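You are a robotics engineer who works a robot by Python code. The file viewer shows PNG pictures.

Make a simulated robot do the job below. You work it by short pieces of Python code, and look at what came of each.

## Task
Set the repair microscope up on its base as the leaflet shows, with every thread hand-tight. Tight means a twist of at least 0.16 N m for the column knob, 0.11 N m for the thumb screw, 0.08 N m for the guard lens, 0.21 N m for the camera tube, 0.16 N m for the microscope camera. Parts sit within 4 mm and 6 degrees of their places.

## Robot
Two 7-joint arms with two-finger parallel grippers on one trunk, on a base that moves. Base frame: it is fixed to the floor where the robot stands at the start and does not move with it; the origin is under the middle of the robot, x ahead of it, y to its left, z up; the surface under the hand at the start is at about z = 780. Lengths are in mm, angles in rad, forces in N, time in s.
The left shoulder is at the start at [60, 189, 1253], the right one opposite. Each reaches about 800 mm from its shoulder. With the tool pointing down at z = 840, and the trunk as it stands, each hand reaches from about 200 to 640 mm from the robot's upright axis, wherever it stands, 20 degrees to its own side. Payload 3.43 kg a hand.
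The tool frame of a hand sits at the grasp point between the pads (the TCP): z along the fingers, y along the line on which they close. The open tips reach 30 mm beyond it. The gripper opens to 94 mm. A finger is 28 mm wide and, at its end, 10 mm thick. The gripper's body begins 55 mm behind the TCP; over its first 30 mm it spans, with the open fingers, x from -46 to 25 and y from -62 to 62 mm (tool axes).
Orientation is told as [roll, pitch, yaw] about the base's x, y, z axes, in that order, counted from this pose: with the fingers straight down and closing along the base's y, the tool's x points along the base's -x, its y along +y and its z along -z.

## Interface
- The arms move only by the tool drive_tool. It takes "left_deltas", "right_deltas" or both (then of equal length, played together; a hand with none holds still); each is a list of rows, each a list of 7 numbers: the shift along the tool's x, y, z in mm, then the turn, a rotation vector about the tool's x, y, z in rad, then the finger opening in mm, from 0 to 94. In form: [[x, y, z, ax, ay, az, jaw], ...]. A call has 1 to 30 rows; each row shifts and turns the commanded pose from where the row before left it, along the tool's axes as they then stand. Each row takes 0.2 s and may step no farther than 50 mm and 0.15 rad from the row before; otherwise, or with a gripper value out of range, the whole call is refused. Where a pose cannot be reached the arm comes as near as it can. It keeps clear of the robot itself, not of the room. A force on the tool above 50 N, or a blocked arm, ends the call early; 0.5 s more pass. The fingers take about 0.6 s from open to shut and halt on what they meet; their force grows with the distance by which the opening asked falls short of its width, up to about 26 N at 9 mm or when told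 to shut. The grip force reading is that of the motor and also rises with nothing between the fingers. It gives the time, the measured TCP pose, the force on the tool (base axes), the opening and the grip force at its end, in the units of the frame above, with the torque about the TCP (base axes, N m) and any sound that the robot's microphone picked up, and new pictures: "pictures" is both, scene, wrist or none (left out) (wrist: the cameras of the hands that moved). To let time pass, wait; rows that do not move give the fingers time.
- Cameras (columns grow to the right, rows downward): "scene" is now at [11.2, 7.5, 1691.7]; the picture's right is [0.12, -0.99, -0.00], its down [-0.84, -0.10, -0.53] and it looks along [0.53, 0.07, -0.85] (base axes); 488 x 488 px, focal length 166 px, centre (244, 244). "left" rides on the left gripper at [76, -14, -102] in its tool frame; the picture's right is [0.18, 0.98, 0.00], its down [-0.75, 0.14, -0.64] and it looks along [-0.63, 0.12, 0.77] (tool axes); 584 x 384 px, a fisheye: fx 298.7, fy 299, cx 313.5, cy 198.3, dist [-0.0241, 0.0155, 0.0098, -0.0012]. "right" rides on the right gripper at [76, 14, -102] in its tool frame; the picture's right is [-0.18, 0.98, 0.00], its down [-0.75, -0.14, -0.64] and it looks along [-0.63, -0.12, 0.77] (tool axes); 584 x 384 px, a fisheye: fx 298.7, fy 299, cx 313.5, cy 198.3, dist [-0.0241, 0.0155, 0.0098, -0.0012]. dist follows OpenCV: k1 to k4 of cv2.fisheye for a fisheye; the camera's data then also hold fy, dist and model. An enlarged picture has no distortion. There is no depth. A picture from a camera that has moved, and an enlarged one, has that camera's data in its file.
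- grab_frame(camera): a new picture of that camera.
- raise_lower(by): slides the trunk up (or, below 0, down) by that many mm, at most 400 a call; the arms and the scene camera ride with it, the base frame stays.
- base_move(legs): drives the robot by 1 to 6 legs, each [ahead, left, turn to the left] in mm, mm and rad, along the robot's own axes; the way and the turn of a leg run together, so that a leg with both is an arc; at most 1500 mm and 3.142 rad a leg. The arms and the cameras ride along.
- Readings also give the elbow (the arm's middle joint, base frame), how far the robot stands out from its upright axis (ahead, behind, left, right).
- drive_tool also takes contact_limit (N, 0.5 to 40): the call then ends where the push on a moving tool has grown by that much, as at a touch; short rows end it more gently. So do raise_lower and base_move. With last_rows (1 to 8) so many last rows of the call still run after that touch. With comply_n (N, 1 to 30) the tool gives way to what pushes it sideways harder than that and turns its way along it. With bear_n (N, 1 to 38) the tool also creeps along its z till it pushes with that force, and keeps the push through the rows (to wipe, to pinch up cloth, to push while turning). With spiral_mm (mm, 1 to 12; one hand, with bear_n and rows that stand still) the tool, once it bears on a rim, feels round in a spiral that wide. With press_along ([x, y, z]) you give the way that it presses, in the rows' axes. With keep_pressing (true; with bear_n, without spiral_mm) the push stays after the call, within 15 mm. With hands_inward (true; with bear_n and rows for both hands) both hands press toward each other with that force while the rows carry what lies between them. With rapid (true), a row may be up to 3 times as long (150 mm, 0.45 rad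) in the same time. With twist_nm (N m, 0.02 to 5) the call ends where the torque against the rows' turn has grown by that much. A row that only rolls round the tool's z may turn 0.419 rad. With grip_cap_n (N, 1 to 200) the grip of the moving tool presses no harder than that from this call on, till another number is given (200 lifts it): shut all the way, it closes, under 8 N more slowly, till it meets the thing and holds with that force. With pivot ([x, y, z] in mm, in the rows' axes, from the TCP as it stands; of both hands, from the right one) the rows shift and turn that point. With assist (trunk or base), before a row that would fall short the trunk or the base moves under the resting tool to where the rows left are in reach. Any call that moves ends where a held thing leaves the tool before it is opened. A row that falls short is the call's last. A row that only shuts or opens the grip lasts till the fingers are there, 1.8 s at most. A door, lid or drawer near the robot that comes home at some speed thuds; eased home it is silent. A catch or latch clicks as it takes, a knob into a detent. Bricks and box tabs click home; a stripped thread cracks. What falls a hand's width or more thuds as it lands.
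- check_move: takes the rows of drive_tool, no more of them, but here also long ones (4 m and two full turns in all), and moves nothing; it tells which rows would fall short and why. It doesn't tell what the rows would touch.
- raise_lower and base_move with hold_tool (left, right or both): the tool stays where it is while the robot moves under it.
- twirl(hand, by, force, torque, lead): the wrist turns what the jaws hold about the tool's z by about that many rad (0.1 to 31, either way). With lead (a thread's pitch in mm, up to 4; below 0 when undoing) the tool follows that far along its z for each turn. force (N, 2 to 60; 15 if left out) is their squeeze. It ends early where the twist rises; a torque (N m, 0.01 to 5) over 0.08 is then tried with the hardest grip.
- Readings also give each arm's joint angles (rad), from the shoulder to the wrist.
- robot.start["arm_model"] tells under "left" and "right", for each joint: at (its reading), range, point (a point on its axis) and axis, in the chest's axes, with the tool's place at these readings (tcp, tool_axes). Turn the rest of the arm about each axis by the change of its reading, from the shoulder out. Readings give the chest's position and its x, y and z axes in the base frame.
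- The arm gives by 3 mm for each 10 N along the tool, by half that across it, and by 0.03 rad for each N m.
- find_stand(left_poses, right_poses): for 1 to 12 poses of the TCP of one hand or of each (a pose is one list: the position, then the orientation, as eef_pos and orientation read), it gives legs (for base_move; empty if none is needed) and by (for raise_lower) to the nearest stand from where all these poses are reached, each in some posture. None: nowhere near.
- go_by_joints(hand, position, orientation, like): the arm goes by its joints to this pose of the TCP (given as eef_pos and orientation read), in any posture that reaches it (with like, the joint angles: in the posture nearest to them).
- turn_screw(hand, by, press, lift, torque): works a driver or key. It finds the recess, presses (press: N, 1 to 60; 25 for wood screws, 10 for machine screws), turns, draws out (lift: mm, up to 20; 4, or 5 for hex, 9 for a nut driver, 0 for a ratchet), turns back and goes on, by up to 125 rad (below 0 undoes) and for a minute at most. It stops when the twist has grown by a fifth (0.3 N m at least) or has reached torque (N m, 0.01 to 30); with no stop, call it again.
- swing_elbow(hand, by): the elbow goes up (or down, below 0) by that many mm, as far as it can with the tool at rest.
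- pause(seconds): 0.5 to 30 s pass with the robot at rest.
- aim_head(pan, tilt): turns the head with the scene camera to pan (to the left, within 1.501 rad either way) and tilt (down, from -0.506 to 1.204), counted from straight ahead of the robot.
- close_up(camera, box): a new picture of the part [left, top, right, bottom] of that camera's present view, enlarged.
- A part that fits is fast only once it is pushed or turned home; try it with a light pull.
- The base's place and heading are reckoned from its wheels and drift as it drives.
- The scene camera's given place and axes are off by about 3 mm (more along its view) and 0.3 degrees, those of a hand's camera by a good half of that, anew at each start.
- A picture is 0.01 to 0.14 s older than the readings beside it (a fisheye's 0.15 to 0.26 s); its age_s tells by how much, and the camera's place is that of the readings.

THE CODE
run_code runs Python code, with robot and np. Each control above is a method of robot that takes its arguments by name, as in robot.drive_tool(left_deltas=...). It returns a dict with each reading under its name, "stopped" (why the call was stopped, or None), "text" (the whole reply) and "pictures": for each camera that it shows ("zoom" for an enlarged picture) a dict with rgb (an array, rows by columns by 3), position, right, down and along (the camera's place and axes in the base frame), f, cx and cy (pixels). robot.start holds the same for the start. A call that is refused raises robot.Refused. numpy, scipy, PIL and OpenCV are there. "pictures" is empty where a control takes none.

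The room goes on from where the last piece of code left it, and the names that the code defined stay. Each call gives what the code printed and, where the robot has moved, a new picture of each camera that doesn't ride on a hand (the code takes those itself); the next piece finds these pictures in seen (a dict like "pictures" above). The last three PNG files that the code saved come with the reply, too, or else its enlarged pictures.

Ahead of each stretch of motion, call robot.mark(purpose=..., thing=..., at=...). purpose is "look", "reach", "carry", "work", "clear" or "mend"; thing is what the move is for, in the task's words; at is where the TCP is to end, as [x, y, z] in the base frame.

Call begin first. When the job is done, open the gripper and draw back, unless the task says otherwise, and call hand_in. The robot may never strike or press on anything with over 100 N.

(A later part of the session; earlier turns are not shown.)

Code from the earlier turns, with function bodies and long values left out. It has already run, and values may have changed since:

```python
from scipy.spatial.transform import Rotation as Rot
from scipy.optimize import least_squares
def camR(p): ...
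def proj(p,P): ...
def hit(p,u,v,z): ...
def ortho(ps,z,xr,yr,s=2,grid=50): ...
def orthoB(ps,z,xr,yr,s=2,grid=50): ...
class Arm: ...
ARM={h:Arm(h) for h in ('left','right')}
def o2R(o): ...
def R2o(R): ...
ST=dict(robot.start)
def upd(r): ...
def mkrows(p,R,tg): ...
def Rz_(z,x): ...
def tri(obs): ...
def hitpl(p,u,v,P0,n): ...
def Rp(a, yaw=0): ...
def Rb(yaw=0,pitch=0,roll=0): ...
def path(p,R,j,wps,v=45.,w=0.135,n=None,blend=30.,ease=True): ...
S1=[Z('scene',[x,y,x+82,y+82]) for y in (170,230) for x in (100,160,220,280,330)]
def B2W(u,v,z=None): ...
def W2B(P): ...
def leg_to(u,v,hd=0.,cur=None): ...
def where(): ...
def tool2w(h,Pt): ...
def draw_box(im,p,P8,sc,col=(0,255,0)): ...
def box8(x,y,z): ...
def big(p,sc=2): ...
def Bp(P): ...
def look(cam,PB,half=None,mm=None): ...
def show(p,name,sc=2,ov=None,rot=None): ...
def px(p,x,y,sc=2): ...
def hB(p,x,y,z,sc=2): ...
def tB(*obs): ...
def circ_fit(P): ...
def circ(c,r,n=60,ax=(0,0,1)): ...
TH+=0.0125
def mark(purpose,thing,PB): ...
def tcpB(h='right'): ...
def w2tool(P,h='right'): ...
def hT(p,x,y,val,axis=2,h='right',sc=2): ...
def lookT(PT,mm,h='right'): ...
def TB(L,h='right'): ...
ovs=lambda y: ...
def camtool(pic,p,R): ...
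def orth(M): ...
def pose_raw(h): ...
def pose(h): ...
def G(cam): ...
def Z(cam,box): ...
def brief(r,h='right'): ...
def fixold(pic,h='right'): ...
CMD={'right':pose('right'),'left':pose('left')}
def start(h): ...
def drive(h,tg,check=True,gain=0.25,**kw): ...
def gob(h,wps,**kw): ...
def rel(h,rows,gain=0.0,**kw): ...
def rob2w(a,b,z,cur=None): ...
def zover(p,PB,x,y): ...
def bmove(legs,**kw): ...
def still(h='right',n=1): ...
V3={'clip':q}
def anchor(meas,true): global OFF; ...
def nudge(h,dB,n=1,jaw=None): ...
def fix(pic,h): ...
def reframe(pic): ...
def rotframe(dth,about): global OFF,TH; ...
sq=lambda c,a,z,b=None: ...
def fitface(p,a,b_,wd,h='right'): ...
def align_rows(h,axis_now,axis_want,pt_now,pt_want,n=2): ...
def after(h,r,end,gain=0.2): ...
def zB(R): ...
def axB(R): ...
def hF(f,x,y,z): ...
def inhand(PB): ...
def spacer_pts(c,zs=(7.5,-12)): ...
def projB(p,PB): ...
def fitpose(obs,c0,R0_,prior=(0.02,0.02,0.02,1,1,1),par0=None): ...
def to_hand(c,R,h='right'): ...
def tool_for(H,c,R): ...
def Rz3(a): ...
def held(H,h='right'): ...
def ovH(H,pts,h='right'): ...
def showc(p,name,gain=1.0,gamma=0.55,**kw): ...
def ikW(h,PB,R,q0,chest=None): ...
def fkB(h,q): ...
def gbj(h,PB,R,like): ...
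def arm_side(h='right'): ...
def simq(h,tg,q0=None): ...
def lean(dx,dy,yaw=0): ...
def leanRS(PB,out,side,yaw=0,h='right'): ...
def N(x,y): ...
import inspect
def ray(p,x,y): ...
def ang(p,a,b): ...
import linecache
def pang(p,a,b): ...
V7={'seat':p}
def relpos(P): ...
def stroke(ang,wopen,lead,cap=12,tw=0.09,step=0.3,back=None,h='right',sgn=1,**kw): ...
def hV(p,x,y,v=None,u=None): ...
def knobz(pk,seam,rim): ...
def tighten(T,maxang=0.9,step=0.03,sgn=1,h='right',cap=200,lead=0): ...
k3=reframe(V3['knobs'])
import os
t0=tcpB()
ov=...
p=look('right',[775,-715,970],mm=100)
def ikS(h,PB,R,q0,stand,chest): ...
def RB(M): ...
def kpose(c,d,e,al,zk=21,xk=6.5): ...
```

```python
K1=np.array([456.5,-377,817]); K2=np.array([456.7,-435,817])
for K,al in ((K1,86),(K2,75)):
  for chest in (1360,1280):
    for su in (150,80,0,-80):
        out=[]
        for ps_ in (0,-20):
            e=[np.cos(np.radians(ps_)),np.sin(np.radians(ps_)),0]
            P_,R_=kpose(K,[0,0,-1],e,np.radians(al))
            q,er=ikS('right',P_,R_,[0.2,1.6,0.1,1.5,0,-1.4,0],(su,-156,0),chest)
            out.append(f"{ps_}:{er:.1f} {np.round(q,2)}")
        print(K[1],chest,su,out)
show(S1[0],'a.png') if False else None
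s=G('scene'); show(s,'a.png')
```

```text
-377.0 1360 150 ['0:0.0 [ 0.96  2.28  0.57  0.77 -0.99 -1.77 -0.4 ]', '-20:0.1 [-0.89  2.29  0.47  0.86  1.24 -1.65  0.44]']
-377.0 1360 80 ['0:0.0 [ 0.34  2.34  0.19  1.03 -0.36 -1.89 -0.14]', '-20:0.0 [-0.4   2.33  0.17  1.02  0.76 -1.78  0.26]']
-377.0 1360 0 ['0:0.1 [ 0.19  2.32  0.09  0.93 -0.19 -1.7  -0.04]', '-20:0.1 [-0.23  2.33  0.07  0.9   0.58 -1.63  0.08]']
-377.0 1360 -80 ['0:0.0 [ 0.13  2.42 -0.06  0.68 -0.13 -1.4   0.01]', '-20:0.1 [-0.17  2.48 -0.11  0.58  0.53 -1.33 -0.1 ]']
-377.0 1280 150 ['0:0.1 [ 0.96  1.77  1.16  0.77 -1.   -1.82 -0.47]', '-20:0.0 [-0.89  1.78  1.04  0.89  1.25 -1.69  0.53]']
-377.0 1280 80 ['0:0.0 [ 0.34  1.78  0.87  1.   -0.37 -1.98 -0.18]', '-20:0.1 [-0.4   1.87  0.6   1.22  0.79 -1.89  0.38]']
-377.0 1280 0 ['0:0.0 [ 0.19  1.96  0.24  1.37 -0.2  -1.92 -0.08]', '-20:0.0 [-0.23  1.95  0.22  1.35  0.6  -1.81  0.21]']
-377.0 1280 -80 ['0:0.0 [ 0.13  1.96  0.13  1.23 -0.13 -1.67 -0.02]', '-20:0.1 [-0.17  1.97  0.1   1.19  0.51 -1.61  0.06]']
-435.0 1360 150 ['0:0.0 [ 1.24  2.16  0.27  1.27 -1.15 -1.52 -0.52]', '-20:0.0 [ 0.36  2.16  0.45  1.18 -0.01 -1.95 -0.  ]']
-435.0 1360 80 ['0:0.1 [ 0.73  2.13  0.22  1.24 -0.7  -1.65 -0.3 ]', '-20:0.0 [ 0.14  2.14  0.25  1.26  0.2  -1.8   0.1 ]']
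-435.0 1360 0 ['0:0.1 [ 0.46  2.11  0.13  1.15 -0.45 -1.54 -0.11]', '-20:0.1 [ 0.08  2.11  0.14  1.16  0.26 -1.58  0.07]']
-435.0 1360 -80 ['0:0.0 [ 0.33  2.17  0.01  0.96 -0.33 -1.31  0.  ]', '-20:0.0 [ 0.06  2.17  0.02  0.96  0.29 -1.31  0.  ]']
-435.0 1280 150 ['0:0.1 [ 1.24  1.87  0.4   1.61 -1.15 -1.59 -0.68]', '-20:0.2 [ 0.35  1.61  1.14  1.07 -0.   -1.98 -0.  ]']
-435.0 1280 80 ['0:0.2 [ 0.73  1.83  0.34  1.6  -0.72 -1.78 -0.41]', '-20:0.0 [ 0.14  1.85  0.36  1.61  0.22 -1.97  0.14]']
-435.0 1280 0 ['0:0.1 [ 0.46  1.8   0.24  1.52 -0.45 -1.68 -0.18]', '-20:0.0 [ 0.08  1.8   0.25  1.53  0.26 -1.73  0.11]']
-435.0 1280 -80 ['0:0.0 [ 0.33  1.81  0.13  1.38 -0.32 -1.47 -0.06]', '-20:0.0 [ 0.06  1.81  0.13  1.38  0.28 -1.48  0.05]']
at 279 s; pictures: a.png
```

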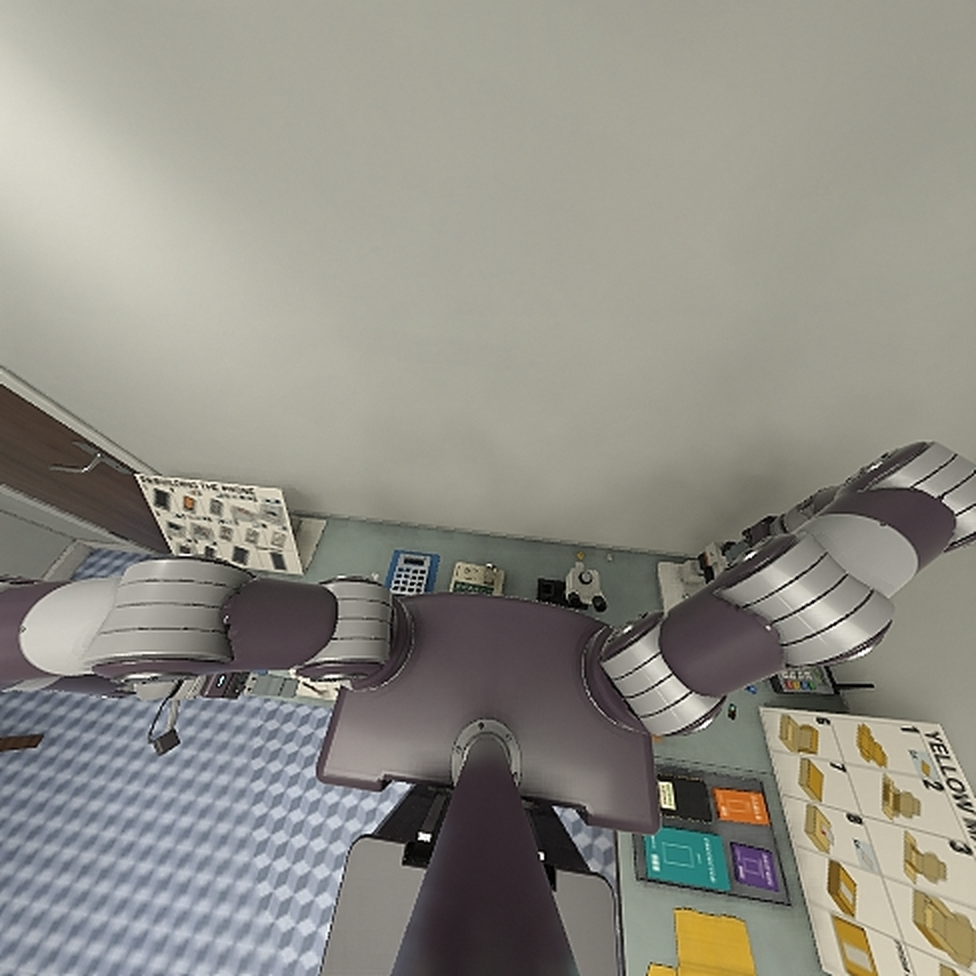

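```python
mark('reach','focus knob',[435,-435,825])
r=bmove([leg_to(30,-156)]); print(tcpB())
r=gob('right',[([430,-430,935],Rb(0,-0.15),48)])
p=G('right'); show(p,'a.png')
p=look('right',[456,-420,815],mm=85); V7['fk']=p; showc(p,'b.png',ov=[circ([456.7,-435,826],11),circ([456.5,-377,826],11),[[422,-330,808],[422,-520,808]],[[492,-330,808],[492,-520,808]]])
```

```text
t 281.8 stopped None robot at [  21.25 -154.67] heading 0.12
[ 360.64 -685.17 1112.6 ]
t=284.7 right B=[ 433.11 -431.85  936.8 ] eul=[ 0.11 -8.31  0.06] F=[-0.01  0.85 -0.4 ] T=[0.01 0.01 0.04] w=48.0 g=0.1 q=[ 0.27  0.68  1.18  1.09  0.69  0.07 -0.95] chest=1353.6 stopped=None
    stops so far : 1
at 285 s; pictures: scene, a.png, b.png
```

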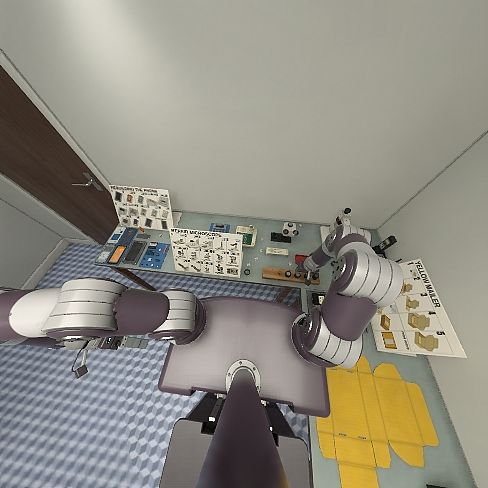

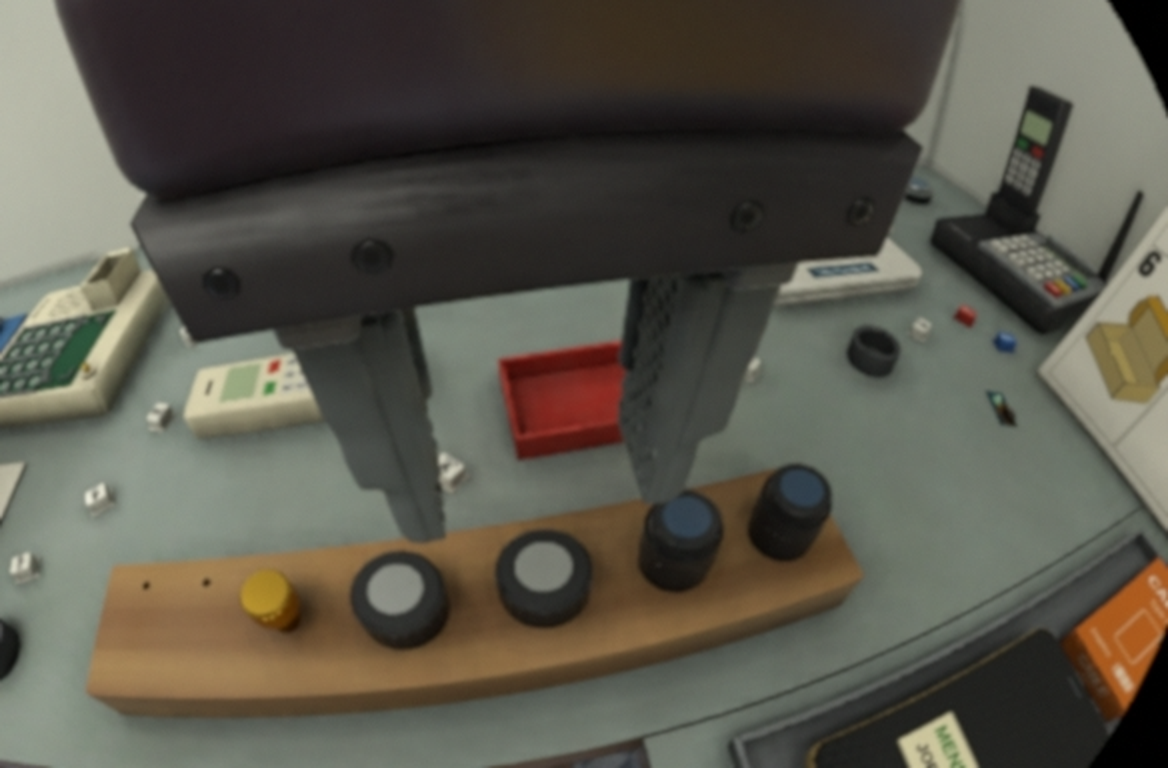

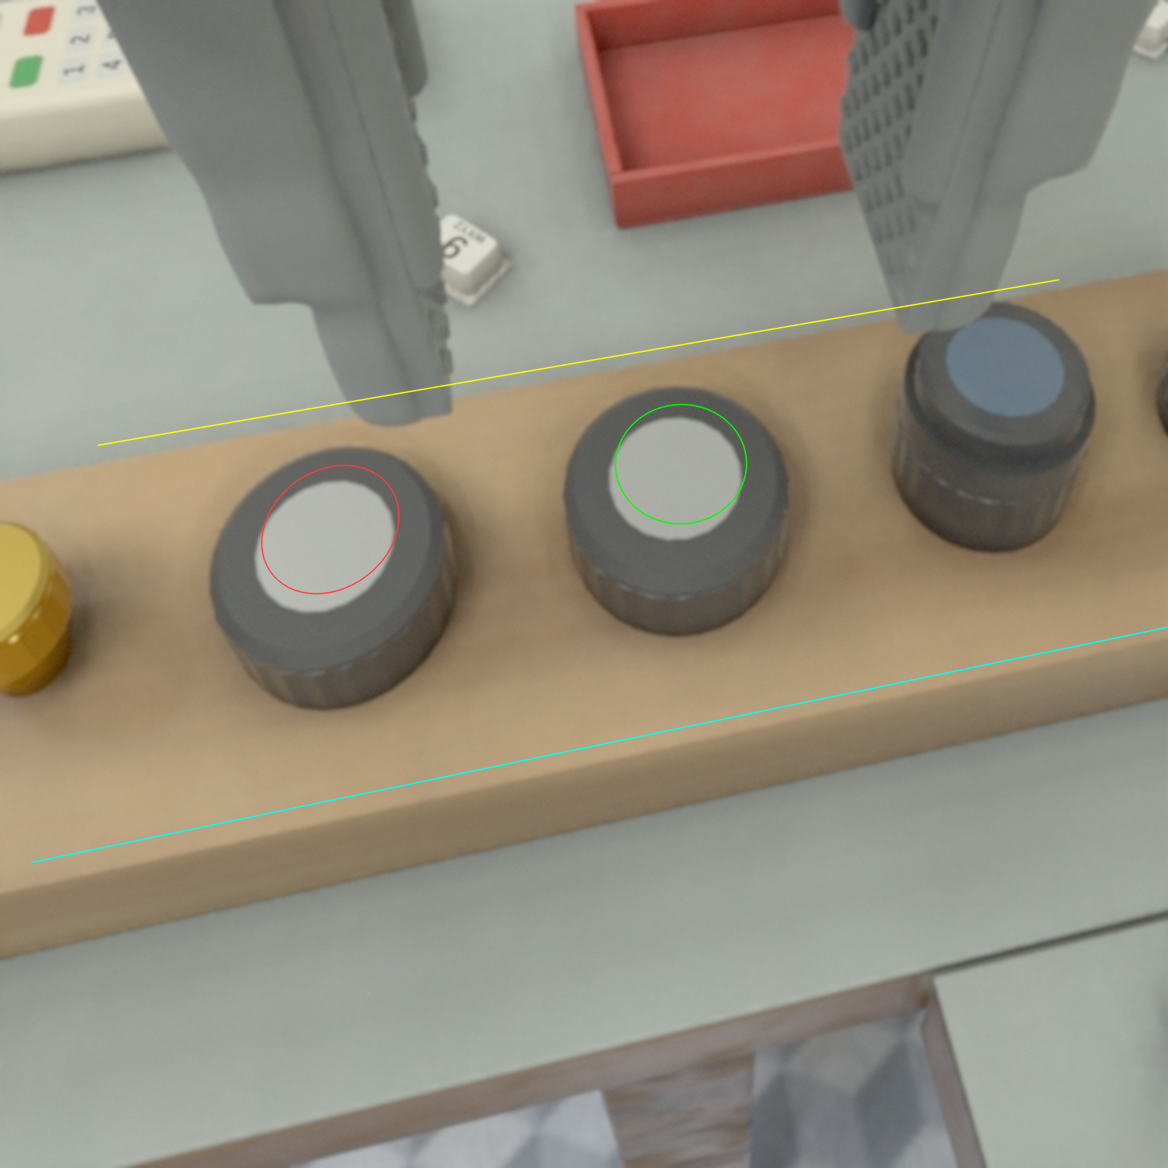

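```python
p=V7['fk']
print('side table corner',hB(p,934,978,780.5),hB(p,985,1160,780.5))
print('k2 bottom',circ_fit([hB(p,*a,808) for a in [(574,560),(597,600),(635,626),(680,634),(730,620),(768,586),(783,548)]]))
for z in (824,826,828):
    print(z,'k2',circ_fit([hB(p,*a,z) for a in [(609,478),(630,433),(676,417),(722,434),(742,478),(722,523),(676,540),(628,522)]]),
     circ_fit([hB(p,*a,z-3) for a in [(564,495),(590,425),(765,425),(789,495),(760,565),(680,599),(598,570)]]))
print('k1',circ_fit([hB(p,*a,826) for a in [(255,558),(280,503),(335,480),(380,495),(395,535),(370,590),(315,612),(270,595)]]))
print('eyepiece1 bottom',circ_fit([hB(p,*a,808) for a in [(894,460),(910,505),(950,538),(1000,549),(1045,533),(1070,495)]]))
V7['eyep']=look('right',[456,-525,830],mm=60); V7['ts']=look('right',[456,-323,820],mm=35)
lf=look('left',[470,100,920],mm=230); show(lf,'b.png')
s=look('scene',[450,60,860],mm=150); show(s,'a.png')
```

```text
side table corner [ 388.73 -460.93  780.5 ] [ 366.75 -460.97  780.5 ]
k2 bottom (array([ 455.  , -433.59]), np.float64(18.811073081338336), np.float64(0.04037656710160675))
824 k2 (array([ 455.47, -433.76]), np.float64(11.244757678039925), np.float64(0.12302244664831363)) (array([ 455.26, -433.84]), np.float64(19.244765123195897), np.float64(0.24199630870829836))
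826 k2 (array([ 454.34, -433.61]), np.float64(11.13354864468458), np.float64(0.12180577236887125)) (array([ 454.15, -433.68]), np.float64(19.05721936951536), np.float64(0.23963798529781855))
828 k2 (array([ 453.22, -433.45]), np.float64(11.022339611305867), np.float64(0.12058909811183405)) (array([ 453.05, -433.53]), np.float64(18.86967361583773), np.float64(0.23727966189527905))
k1 (array([ 453.85, -376.23]), np.float64(11.187727597815442), np.float64(0.31299229499093606))
eyepiece1 bottom (array([ 455.58, -489.82]), np.float64(15.725400148097336), np.float64(0.10111853499511092))
at 285 s; pictures: b.png, a.png
```

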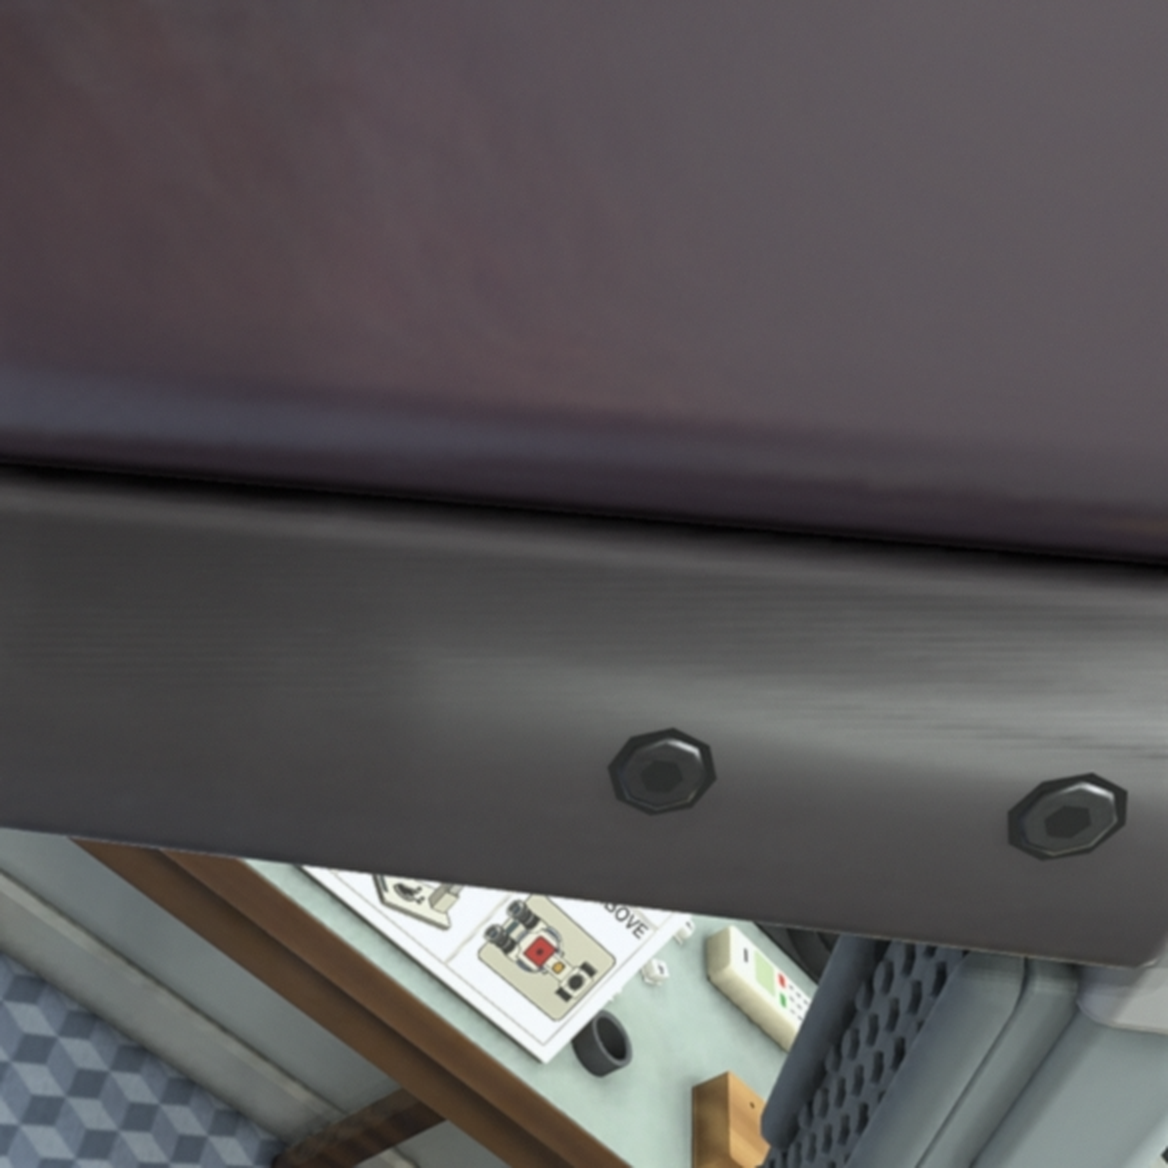

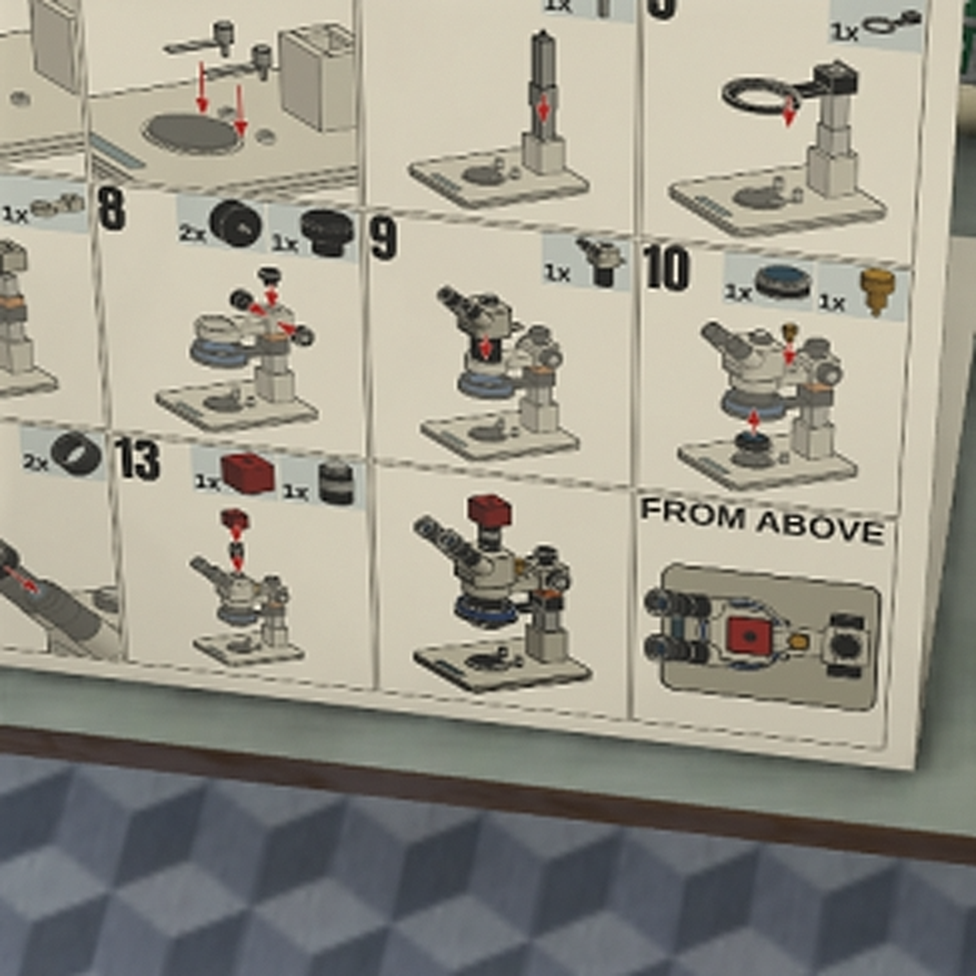

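```python
AL=np.radians(82); RK=Rb(0,-AL)
K2=np.array([455.1,-433.7,816]); K1=np.array([454.6,-376.3,816])
wps=[([415,-433,900],Rb(0,-0.8),46),([412,-433.7,852],RK,46)]
p_,R_=CMD['right']; tg=path(p_,R_,48,[(Bp(a[0]),a[1],a[2]) for a in wps]); print(simq('right',tg))
r=gob('right',wps)
p=G('right'); showc(p,'a.png')
p=look('right',[450,-434,822],mm=50); V7['fk2']=p
showc(p,'b.png',ov=[circ([455.1,-433.7,808],19),circ([455.1,-433.7,821.5],19),circ([455.1,-433.7,824.5],16.5),[[419.5,-390,808],[419.5,-480,808]]])
```

```text
[[ 0.28  0.56  1.5   0.81  0.77  0.09 -1.04  0.08]
 [ 0.31  0.53  1.64  0.75  2.38  0.15 -2.68  0.01]
 [ 0.36  0.58  1.64  0.79  2.64  0.36 -2.98  2.72]
 [ 0.42  0.67  1.64  0.77  2.58  0.54 -2.98 12.28]
 [ 0.49  0.78  1.64  0.7   2.52  0.71 -2.98 21.12]
 [ 0.56  0.95  1.64  0.56  2.46  0.86 -2.98 27.62]
 [ 0.59  1.13  1.64  0.35  2.42  0.94 -2.98 31.94]
 [ 0.59  1.34  1.64  0.05  2.42  0.94 -2.98 41.61]
 [ 0.58  1.34  1.64  0.05  2.44  0.94 -2.98 60.07]
 [ 0.58  1.34  1.64  0.05  2.45  0.94 -2.98 77.99]
 [ 0.57  1.34  1.64  0.05  2.46  0.94 -2.98 86.89]]
CHECK: right hand would fall short: row 4, 5, 6, 7, 8, 9, 10 (row 4: joint 3, 7 at its end (1 is at the shoulder); short by 7.0 mm and 0.122 rad; another posture of the arm reaches the last pose; with assist the robot looks for a place from which the rows are in reach)
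Traceback (most recent call last):
  File "code137", line 5, in <module>
    r=gob('right',wps)
  File "code36", line 25, in gob
    p,R=CMD[h]; r=drive(h,path(p,R,JAW[h],[(Bp(a[0]),a[1],a[2]) for a in wps],**pk),**kw); brief(r,h); return r
                  ~~~~~^^^^^^^^^^^^^^^^^^^^^^^^^^^^^^^^^^^^^^^^^^^^^^^^^^^^^^^^^^^^^^^^^^
  File "code36", line 16, in drive
    if 'fall short' in c: print('CHECK:',c); raise RuntimeError('short')
                                             ^^^^^^^^^^^^^^^^^^^^^^^^^^^
RuntimeError: short
at 285 s; pictures: scene
```

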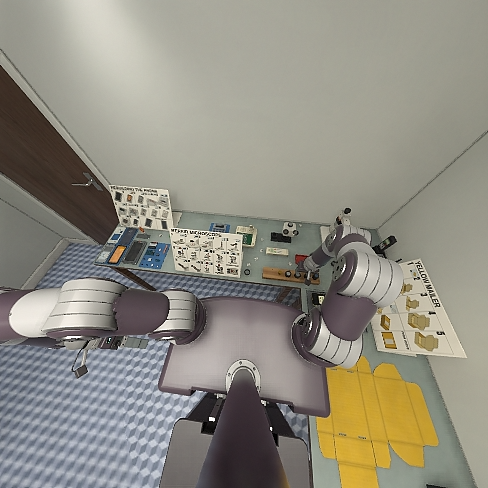

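```python
def inplane(PB,pitch,yaw=0):
    "tool leaning outward by pitch within the arm's vertical plane, closing axis turned like Rb(yaw)"
    x,y,h=ST['robot x, y, heading']; sh=W2B(np.array([x,y,0]))+Rot.from_euler('z',h-TH).apply([58,-188,0])
    d=np.array(PB[:2])-sh[:2]; d/=np.linalg.norm(d); return lean(d[0]*pitch,d[1]*pitch,yaw)
w1=[430,-432,930]; w2=[420,-433,912]
wps=[(w1,inplane(w1,0.16),47),(w2,inplane(w2,0.55),46),([410,-433.7,880],Rb(0,-1.1),46),([412,-433.7,852],RK,46)]
p_,R_=CMD['right']; tg=path(p_,R_,48,[(Bp(a[0]),a[1],a[2]) for a in wps],n=14,blend=15); print(simq('right',tg))
print(robot.check_move(right_deltas=mkrows(p_,R_,tg))['text'])
print([round(float(np.linalg.norm(a[3:6])),3) for a in mkrows(p_,R_,tg)])
```

```text
[[ 0.25  0.7   1.2   1.07  0.69 -0.   -0.94  0.  ]
 [ 0.25  0.53  1.64  0.7   0.25 -0.01 -0.51  0.2 ]
 [ 0.26  0.55  1.64  0.78  0.01 -0.21 -0.26  0.01]
 [ 0.26  0.59  1.63  0.82  0.   -0.4  -0.26  0.01]
 [ 0.28  0.66  1.64  0.83 -0.06 -0.58 -0.22  0.  ]
 [ 0.33  0.74  1.64  0.8  -0.17 -0.73 -0.16  0.  ]
 [ 0.38  0.84  1.64  0.75 -0.26 -0.87 -0.13  0.08]
 [ 0.44  0.96  1.63  0.67 -0.35 -1.   -0.11  0.01]
 [ 0.5   1.09  1.6   0.58 -0.44 -1.11 -0.09  0.01]
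 [ 0.56  1.24  1.55  0.49 -0.53 -1.22 -0.08  0.01]
 [ 0.59  1.42  1.47  0.39 -0.56 -1.32 -0.07  0.02]
 [ 0.61  1.6   1.36  0.29 -0.6  -1.4  -0.06  0.02]
 [ 0.62  1.75  1.26  0.22 -0.61 -1.46 -0.05  0.01]
 [ 0.63  1.83  1.2   0.19 -0.62 -1.49 -0.04  0.  ]]
every row is in reach
[0.047, 0.107, 0.107, 0.107, 0.104, 0.107, 0.107, 0.107, 0.107, 0.107, 0.107, 0.107, 0.08, 0.037]
at 285 s; pictures: scene
```

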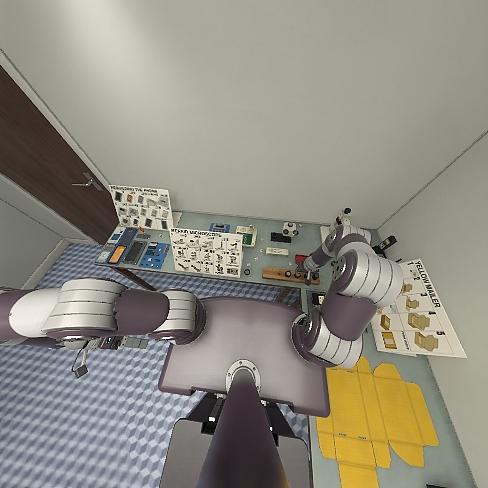

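```python
r=gob('right',wps,n=14,blend=15)
p=G('right'); showc(p,'a.png')
p=look('right',[450,-434,822],mm=50); V7['fk2']=p
showc(p,'b.png',ov=[circ([455.1,-433.7,808],19),circ([455.1,-433.7,821.5],19),circ([455.1,-433.7,824.5],16.5),[[419.5,-390,808],[419.5,-480,808]]])
```

```text
t=288.9 right B=[ 413.11 -433.4   852.6 ] eul=[ -0.17 -82.28   0.41] F=[ 0.44 -1.43 -0.3 ] T=[0.   0.01 0.  ] w=46.4 g=0.0 q=[ 0.63  1.84  1.09  0.35 -0.62 -1.54 -0.07] chest=1356.8 stopped=None
    stops so far : 1
at 289 s; pictures: scene, a.png, b.png
```

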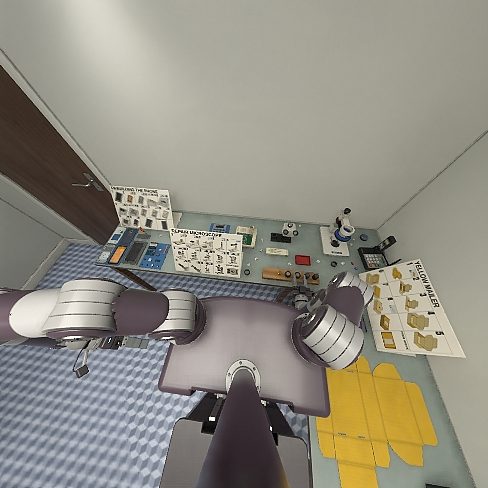

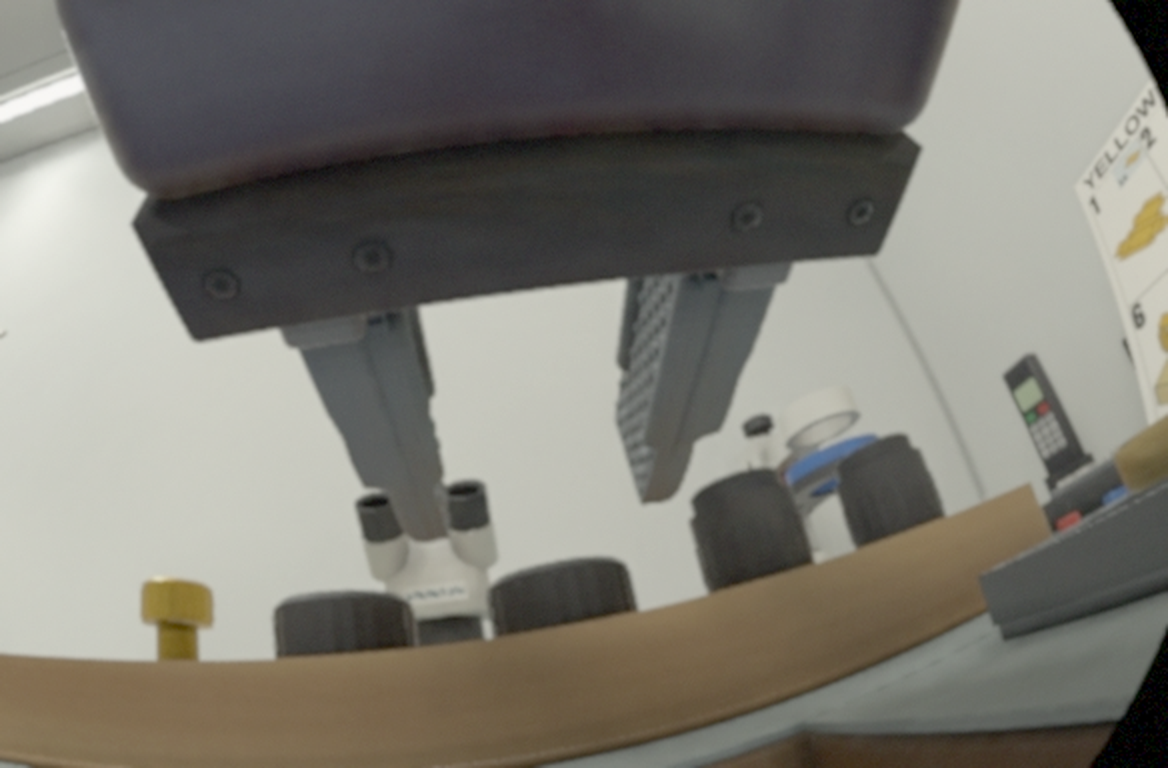

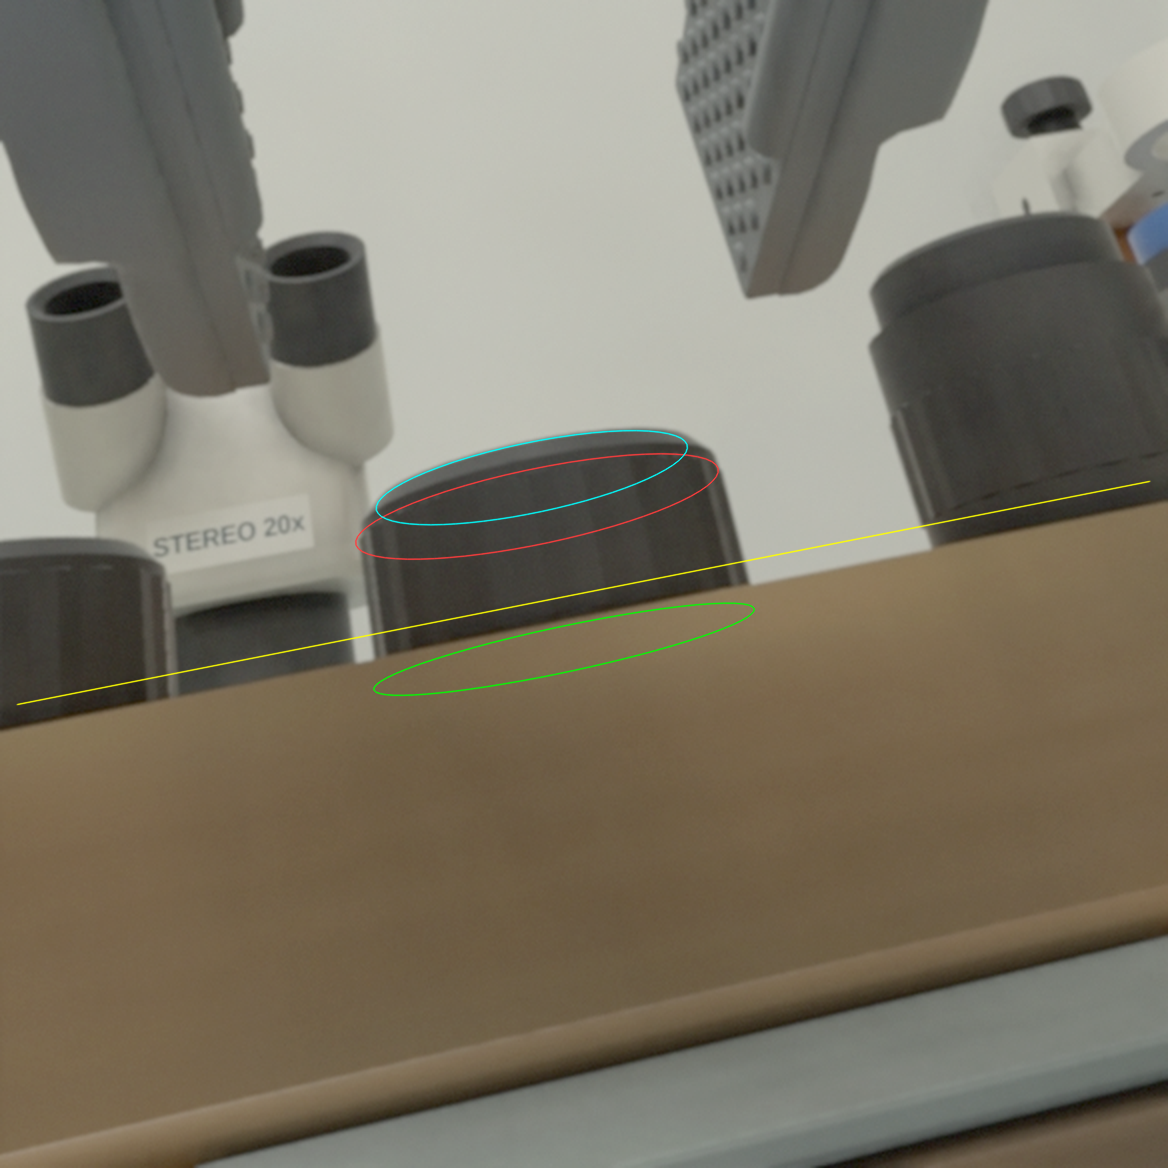

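```python
print('tray corner',hB(k3,925,888,798))
V7['headfront']=look('right',[720,-374,900],mm=90)
GK=np.array([435.5,-433.7,827.3])
r=gob('right',[([424,-433.7,834],RK,46),(GK,RK,46)],v=12,blend=6,contact_limit=6)
if not r['stopped']:
    r=rel('right',[[0,0,0,0,0,0,0]])
    HK=to_hand(np.array([455.1,-433.7,806.7]),np.eye(3)); print(HK)
p=G('right'); showc(p,'a.png')
```

```text
tray corner [ 380.16 -475.39  798.  ]
t=290.7 right B=[ 436.09 -433.03  826.5 ] eul=[ -0.4  -82.1    0.69] F=[-0.27  0.73 -0.4 ] T=[ 0.03 -0.01 -0.01] w=46.4 g=0.1 q=[ 0.55  2.01  0.89  0.28 -0.54 -1.46 -0.02] chest=1356.7 stopped=None
    stops so far : 1
t=291.8 right B=[ 436.28 -433.09  826.2 ] eul=[ -0.86 -82.1    1.15] F=[0.2  0.56 1.3 ] T=[ 0.04 -0.    0.02] w=36.6 g=26.0 q=[ 0.55  2.01  0.89  0.27 -0.55 -1.46 -0.02] chest=1356.7 stopped=None
    left_mean force : [0.12, 0.03, 0.13]
    right_mean force : [-0.16, 0.11, 0.53]
    stops so far : 1
(array([17.19,  0.03, 22.04]), array([[-0.14, -0.  , -0.99],
       [-0.  ,  1.  , -0.  ],
       [ 0.99,  0.  , -0.14]]))
at 292 s; pictures: scene, a.png
```

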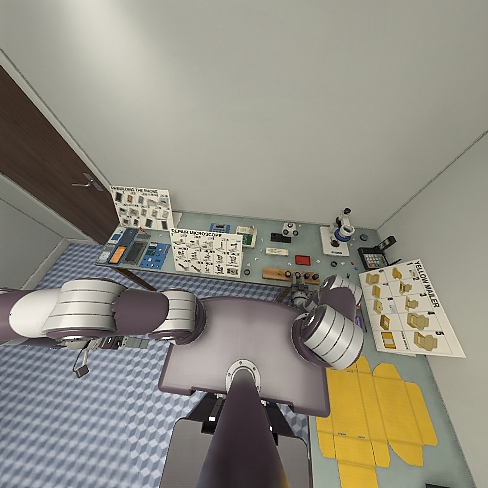

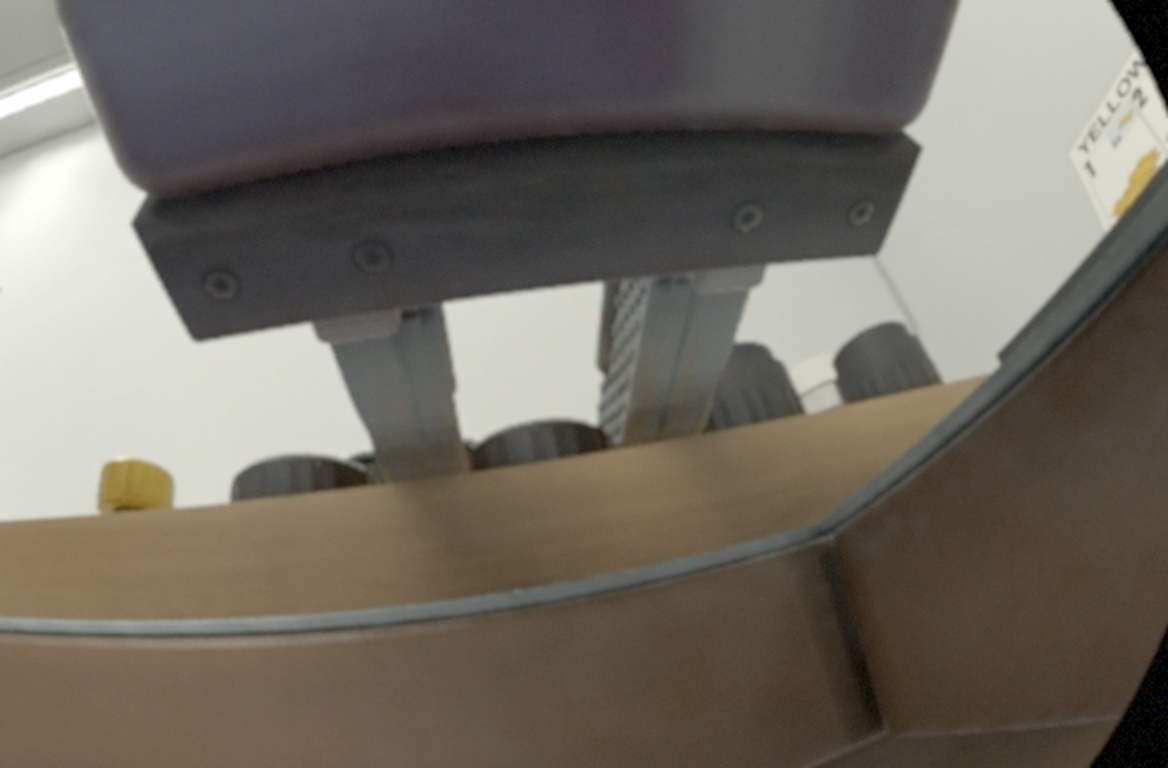

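```python
mark('carry','focus knob',[848,-670,995])
t0=tcpB()
r=gob('right',[(t0+[0,0,22],RK,0),(t0+[-3,0,60],RK,0)],v=14,blend=8)
p=lookT([20,0,22],32); V7['fkh']=p
showc(p,'a.png',ov=[ovH(HK,circ([0,0,0],19)),ovH(HK,circ([0,0,16],19)),ovH(HK,circ([0,0,0],3.5)),ovH(HK,circ([0,0,-10],3.5))])
```

```text
t=293.3 right B=[ 433.48 -433.47  887.3 ] eul=[ -1.26 -81.93   1.38] F=[ 0.45  0.37 -0.4 ] T=[ 0.03 -0.02  0.03] w=36.6 g=26.2 q=[ 0.55  1.62  1.21  0.45 -0.55 -1.55 -0.08] chest=1356.7 stopped=None
    stops so far : 1
at 293 s; pictures: scene, a.png
```

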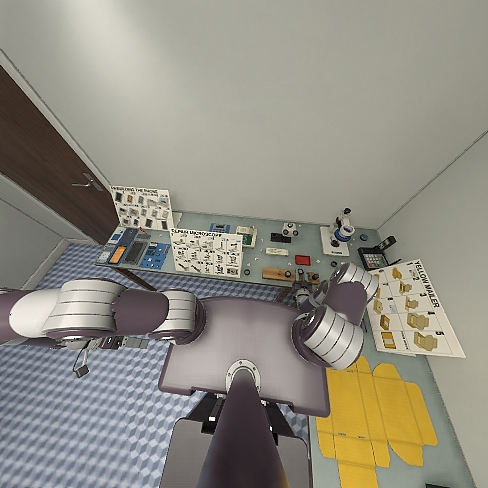

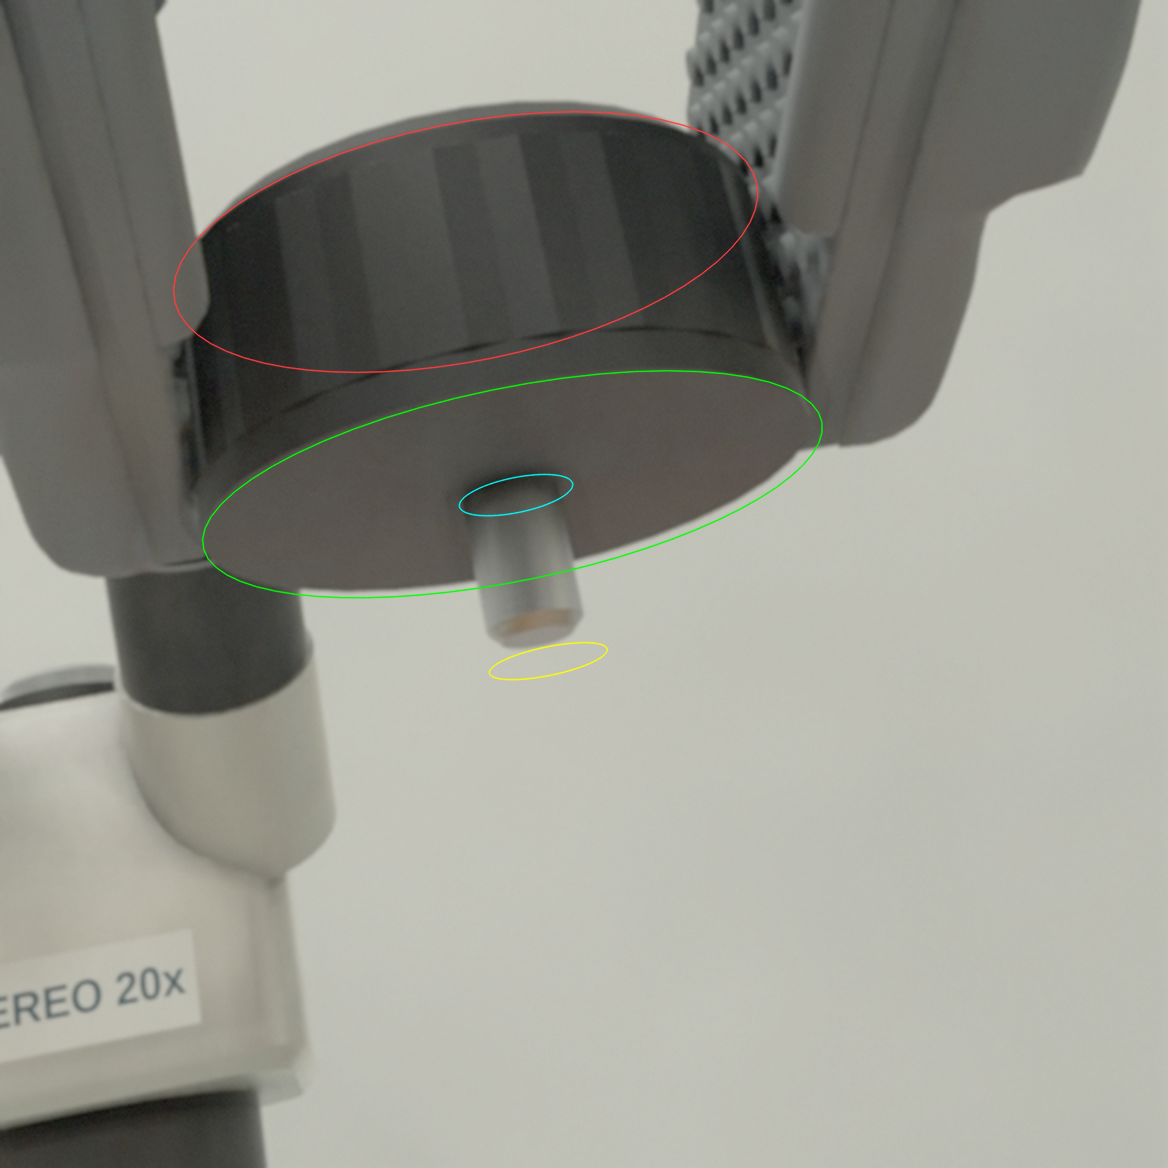

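```python
def fitaxi(p,c0,R0_,circs,lines,points,par0,prior=(0.3,0.3,0.3,2,2),pprior=None):
    """axisymmetric fit. circs: (pts,r,z) ; lines: (a,b) parallel to the axis; points: (px,z) on the axis; r,z may be callables of par"""
    def get(v,par): return v(par) if callable(v) else v
    def res(s):
        R=R0_@Rot.from_rotvec([s[3],s[4],0]).as_matrix(); c=np.array(c0)+s[:3]; par=s[5:]; out=[]
        for it in circs:
            pp=it[3] if len(it)>3 else p; pts,r_,z_=it[:3]
            C=projB(pp,c+circ([0,0,get(z_,par)],get(r_,par),n=720)@R.T)
            for a in pts:
                q=np.array(px(pp,*a)[1:]); d=np.linalg.norm(C-q,axis=1); i=min(d.argmin(),719); t=C[i+1]-C[i]; t/=np.linalg.norm(t); w=q-C[i]; out.append(t[0]*w[1]-t[1]*w[0])
        for a,b in lines:
            n=np.cross(ray(*px(p,*a)),ray(*px(p,*b))); n/=np.linalg.norm(n); out.append(0.4*np.hypot(a[0]-b[0],a[1]-b[1])*n@Rot.from_euler('z',TH).apply(R[:,2]))
        for it in points:
            pp=it[2] if len(it)>2 else p
            out+=list(projB(pp,c+R[:,2]*get(it[1],par))[0]-np.array(px(pp,*it[0])[1:]))
        return np.r_[out,s[:5]*prior,(s[5:]-par0)*(pprior if pprior is not None else 0.01)]
    s=least_squares(res,np.r_[np.zeros(5),par0],diff_step=None,x_scale=np.r_[1,1,1,.01,.01,np.ones(len(par0))]); x=s.x
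    print('shift',x[:3],'tilt deg',np.degrees(x[3:5]),'par',x[5:],'rms',round(float(np.sqrt(np.mean(s.fun**2))*2),2))
    return np.array(c0)+x[:3],R0_@Rot.from_rotvec([x[3],x[4],0]).as_matrix(),x[5:]
p=V7['fkh']; c0,R0k=held(HK)
c1,R1,par=fitaxi(p,c0,R0k,[([(218,555),(300,588),(400,591),(470,582),(580,557),(700,510),(790,455),(803,415),(760,384),(660,371),(520,393),(380,433),(270,485)],lambda s:s[0],0),
  ([(300,402),(380,373),(465,349),(560,333),(640,326),(720,331),(770,345)],19.0,lambda s:s[1])],
  [((433,148),(464,348)),((519,137),(559,332)),((594,137),(639,325)),((347,175),(379,370)),((274,203),(298,398))],
  [((515,494),0),((538,634),lambda s:-s[2])],np.array([17.5,2,8]),prior=(1,1,1,2,2))
HK1=to_hand(c1,R1); print(HK1)
showc(p,'a.png',ov=[ovH(HK1,circ([0,0,0],par[0])),ovH(HK1,circ([0,0,par[1]],19)),ovH(HK1,circ([0,0,15],19)),ovH(HK1,circ([0,0,0],3.1)),ovH(HK1,circ([0,0,-par[2]+1],3.1))])
```

```text
shift [0.54 0.12 0.31] tilt deg [-0.73 -0.78] par [18.21  2.7   8.49] rms 2.58
(array([16.8 ,  0.14, 22.53]), array([[-0.15,  0.01, -0.99],
       [-0.  ,  1.  ,  0.01],
       [ 0.99,  0.01, -0.15]]))
at 293 s; pictures: a.png
```

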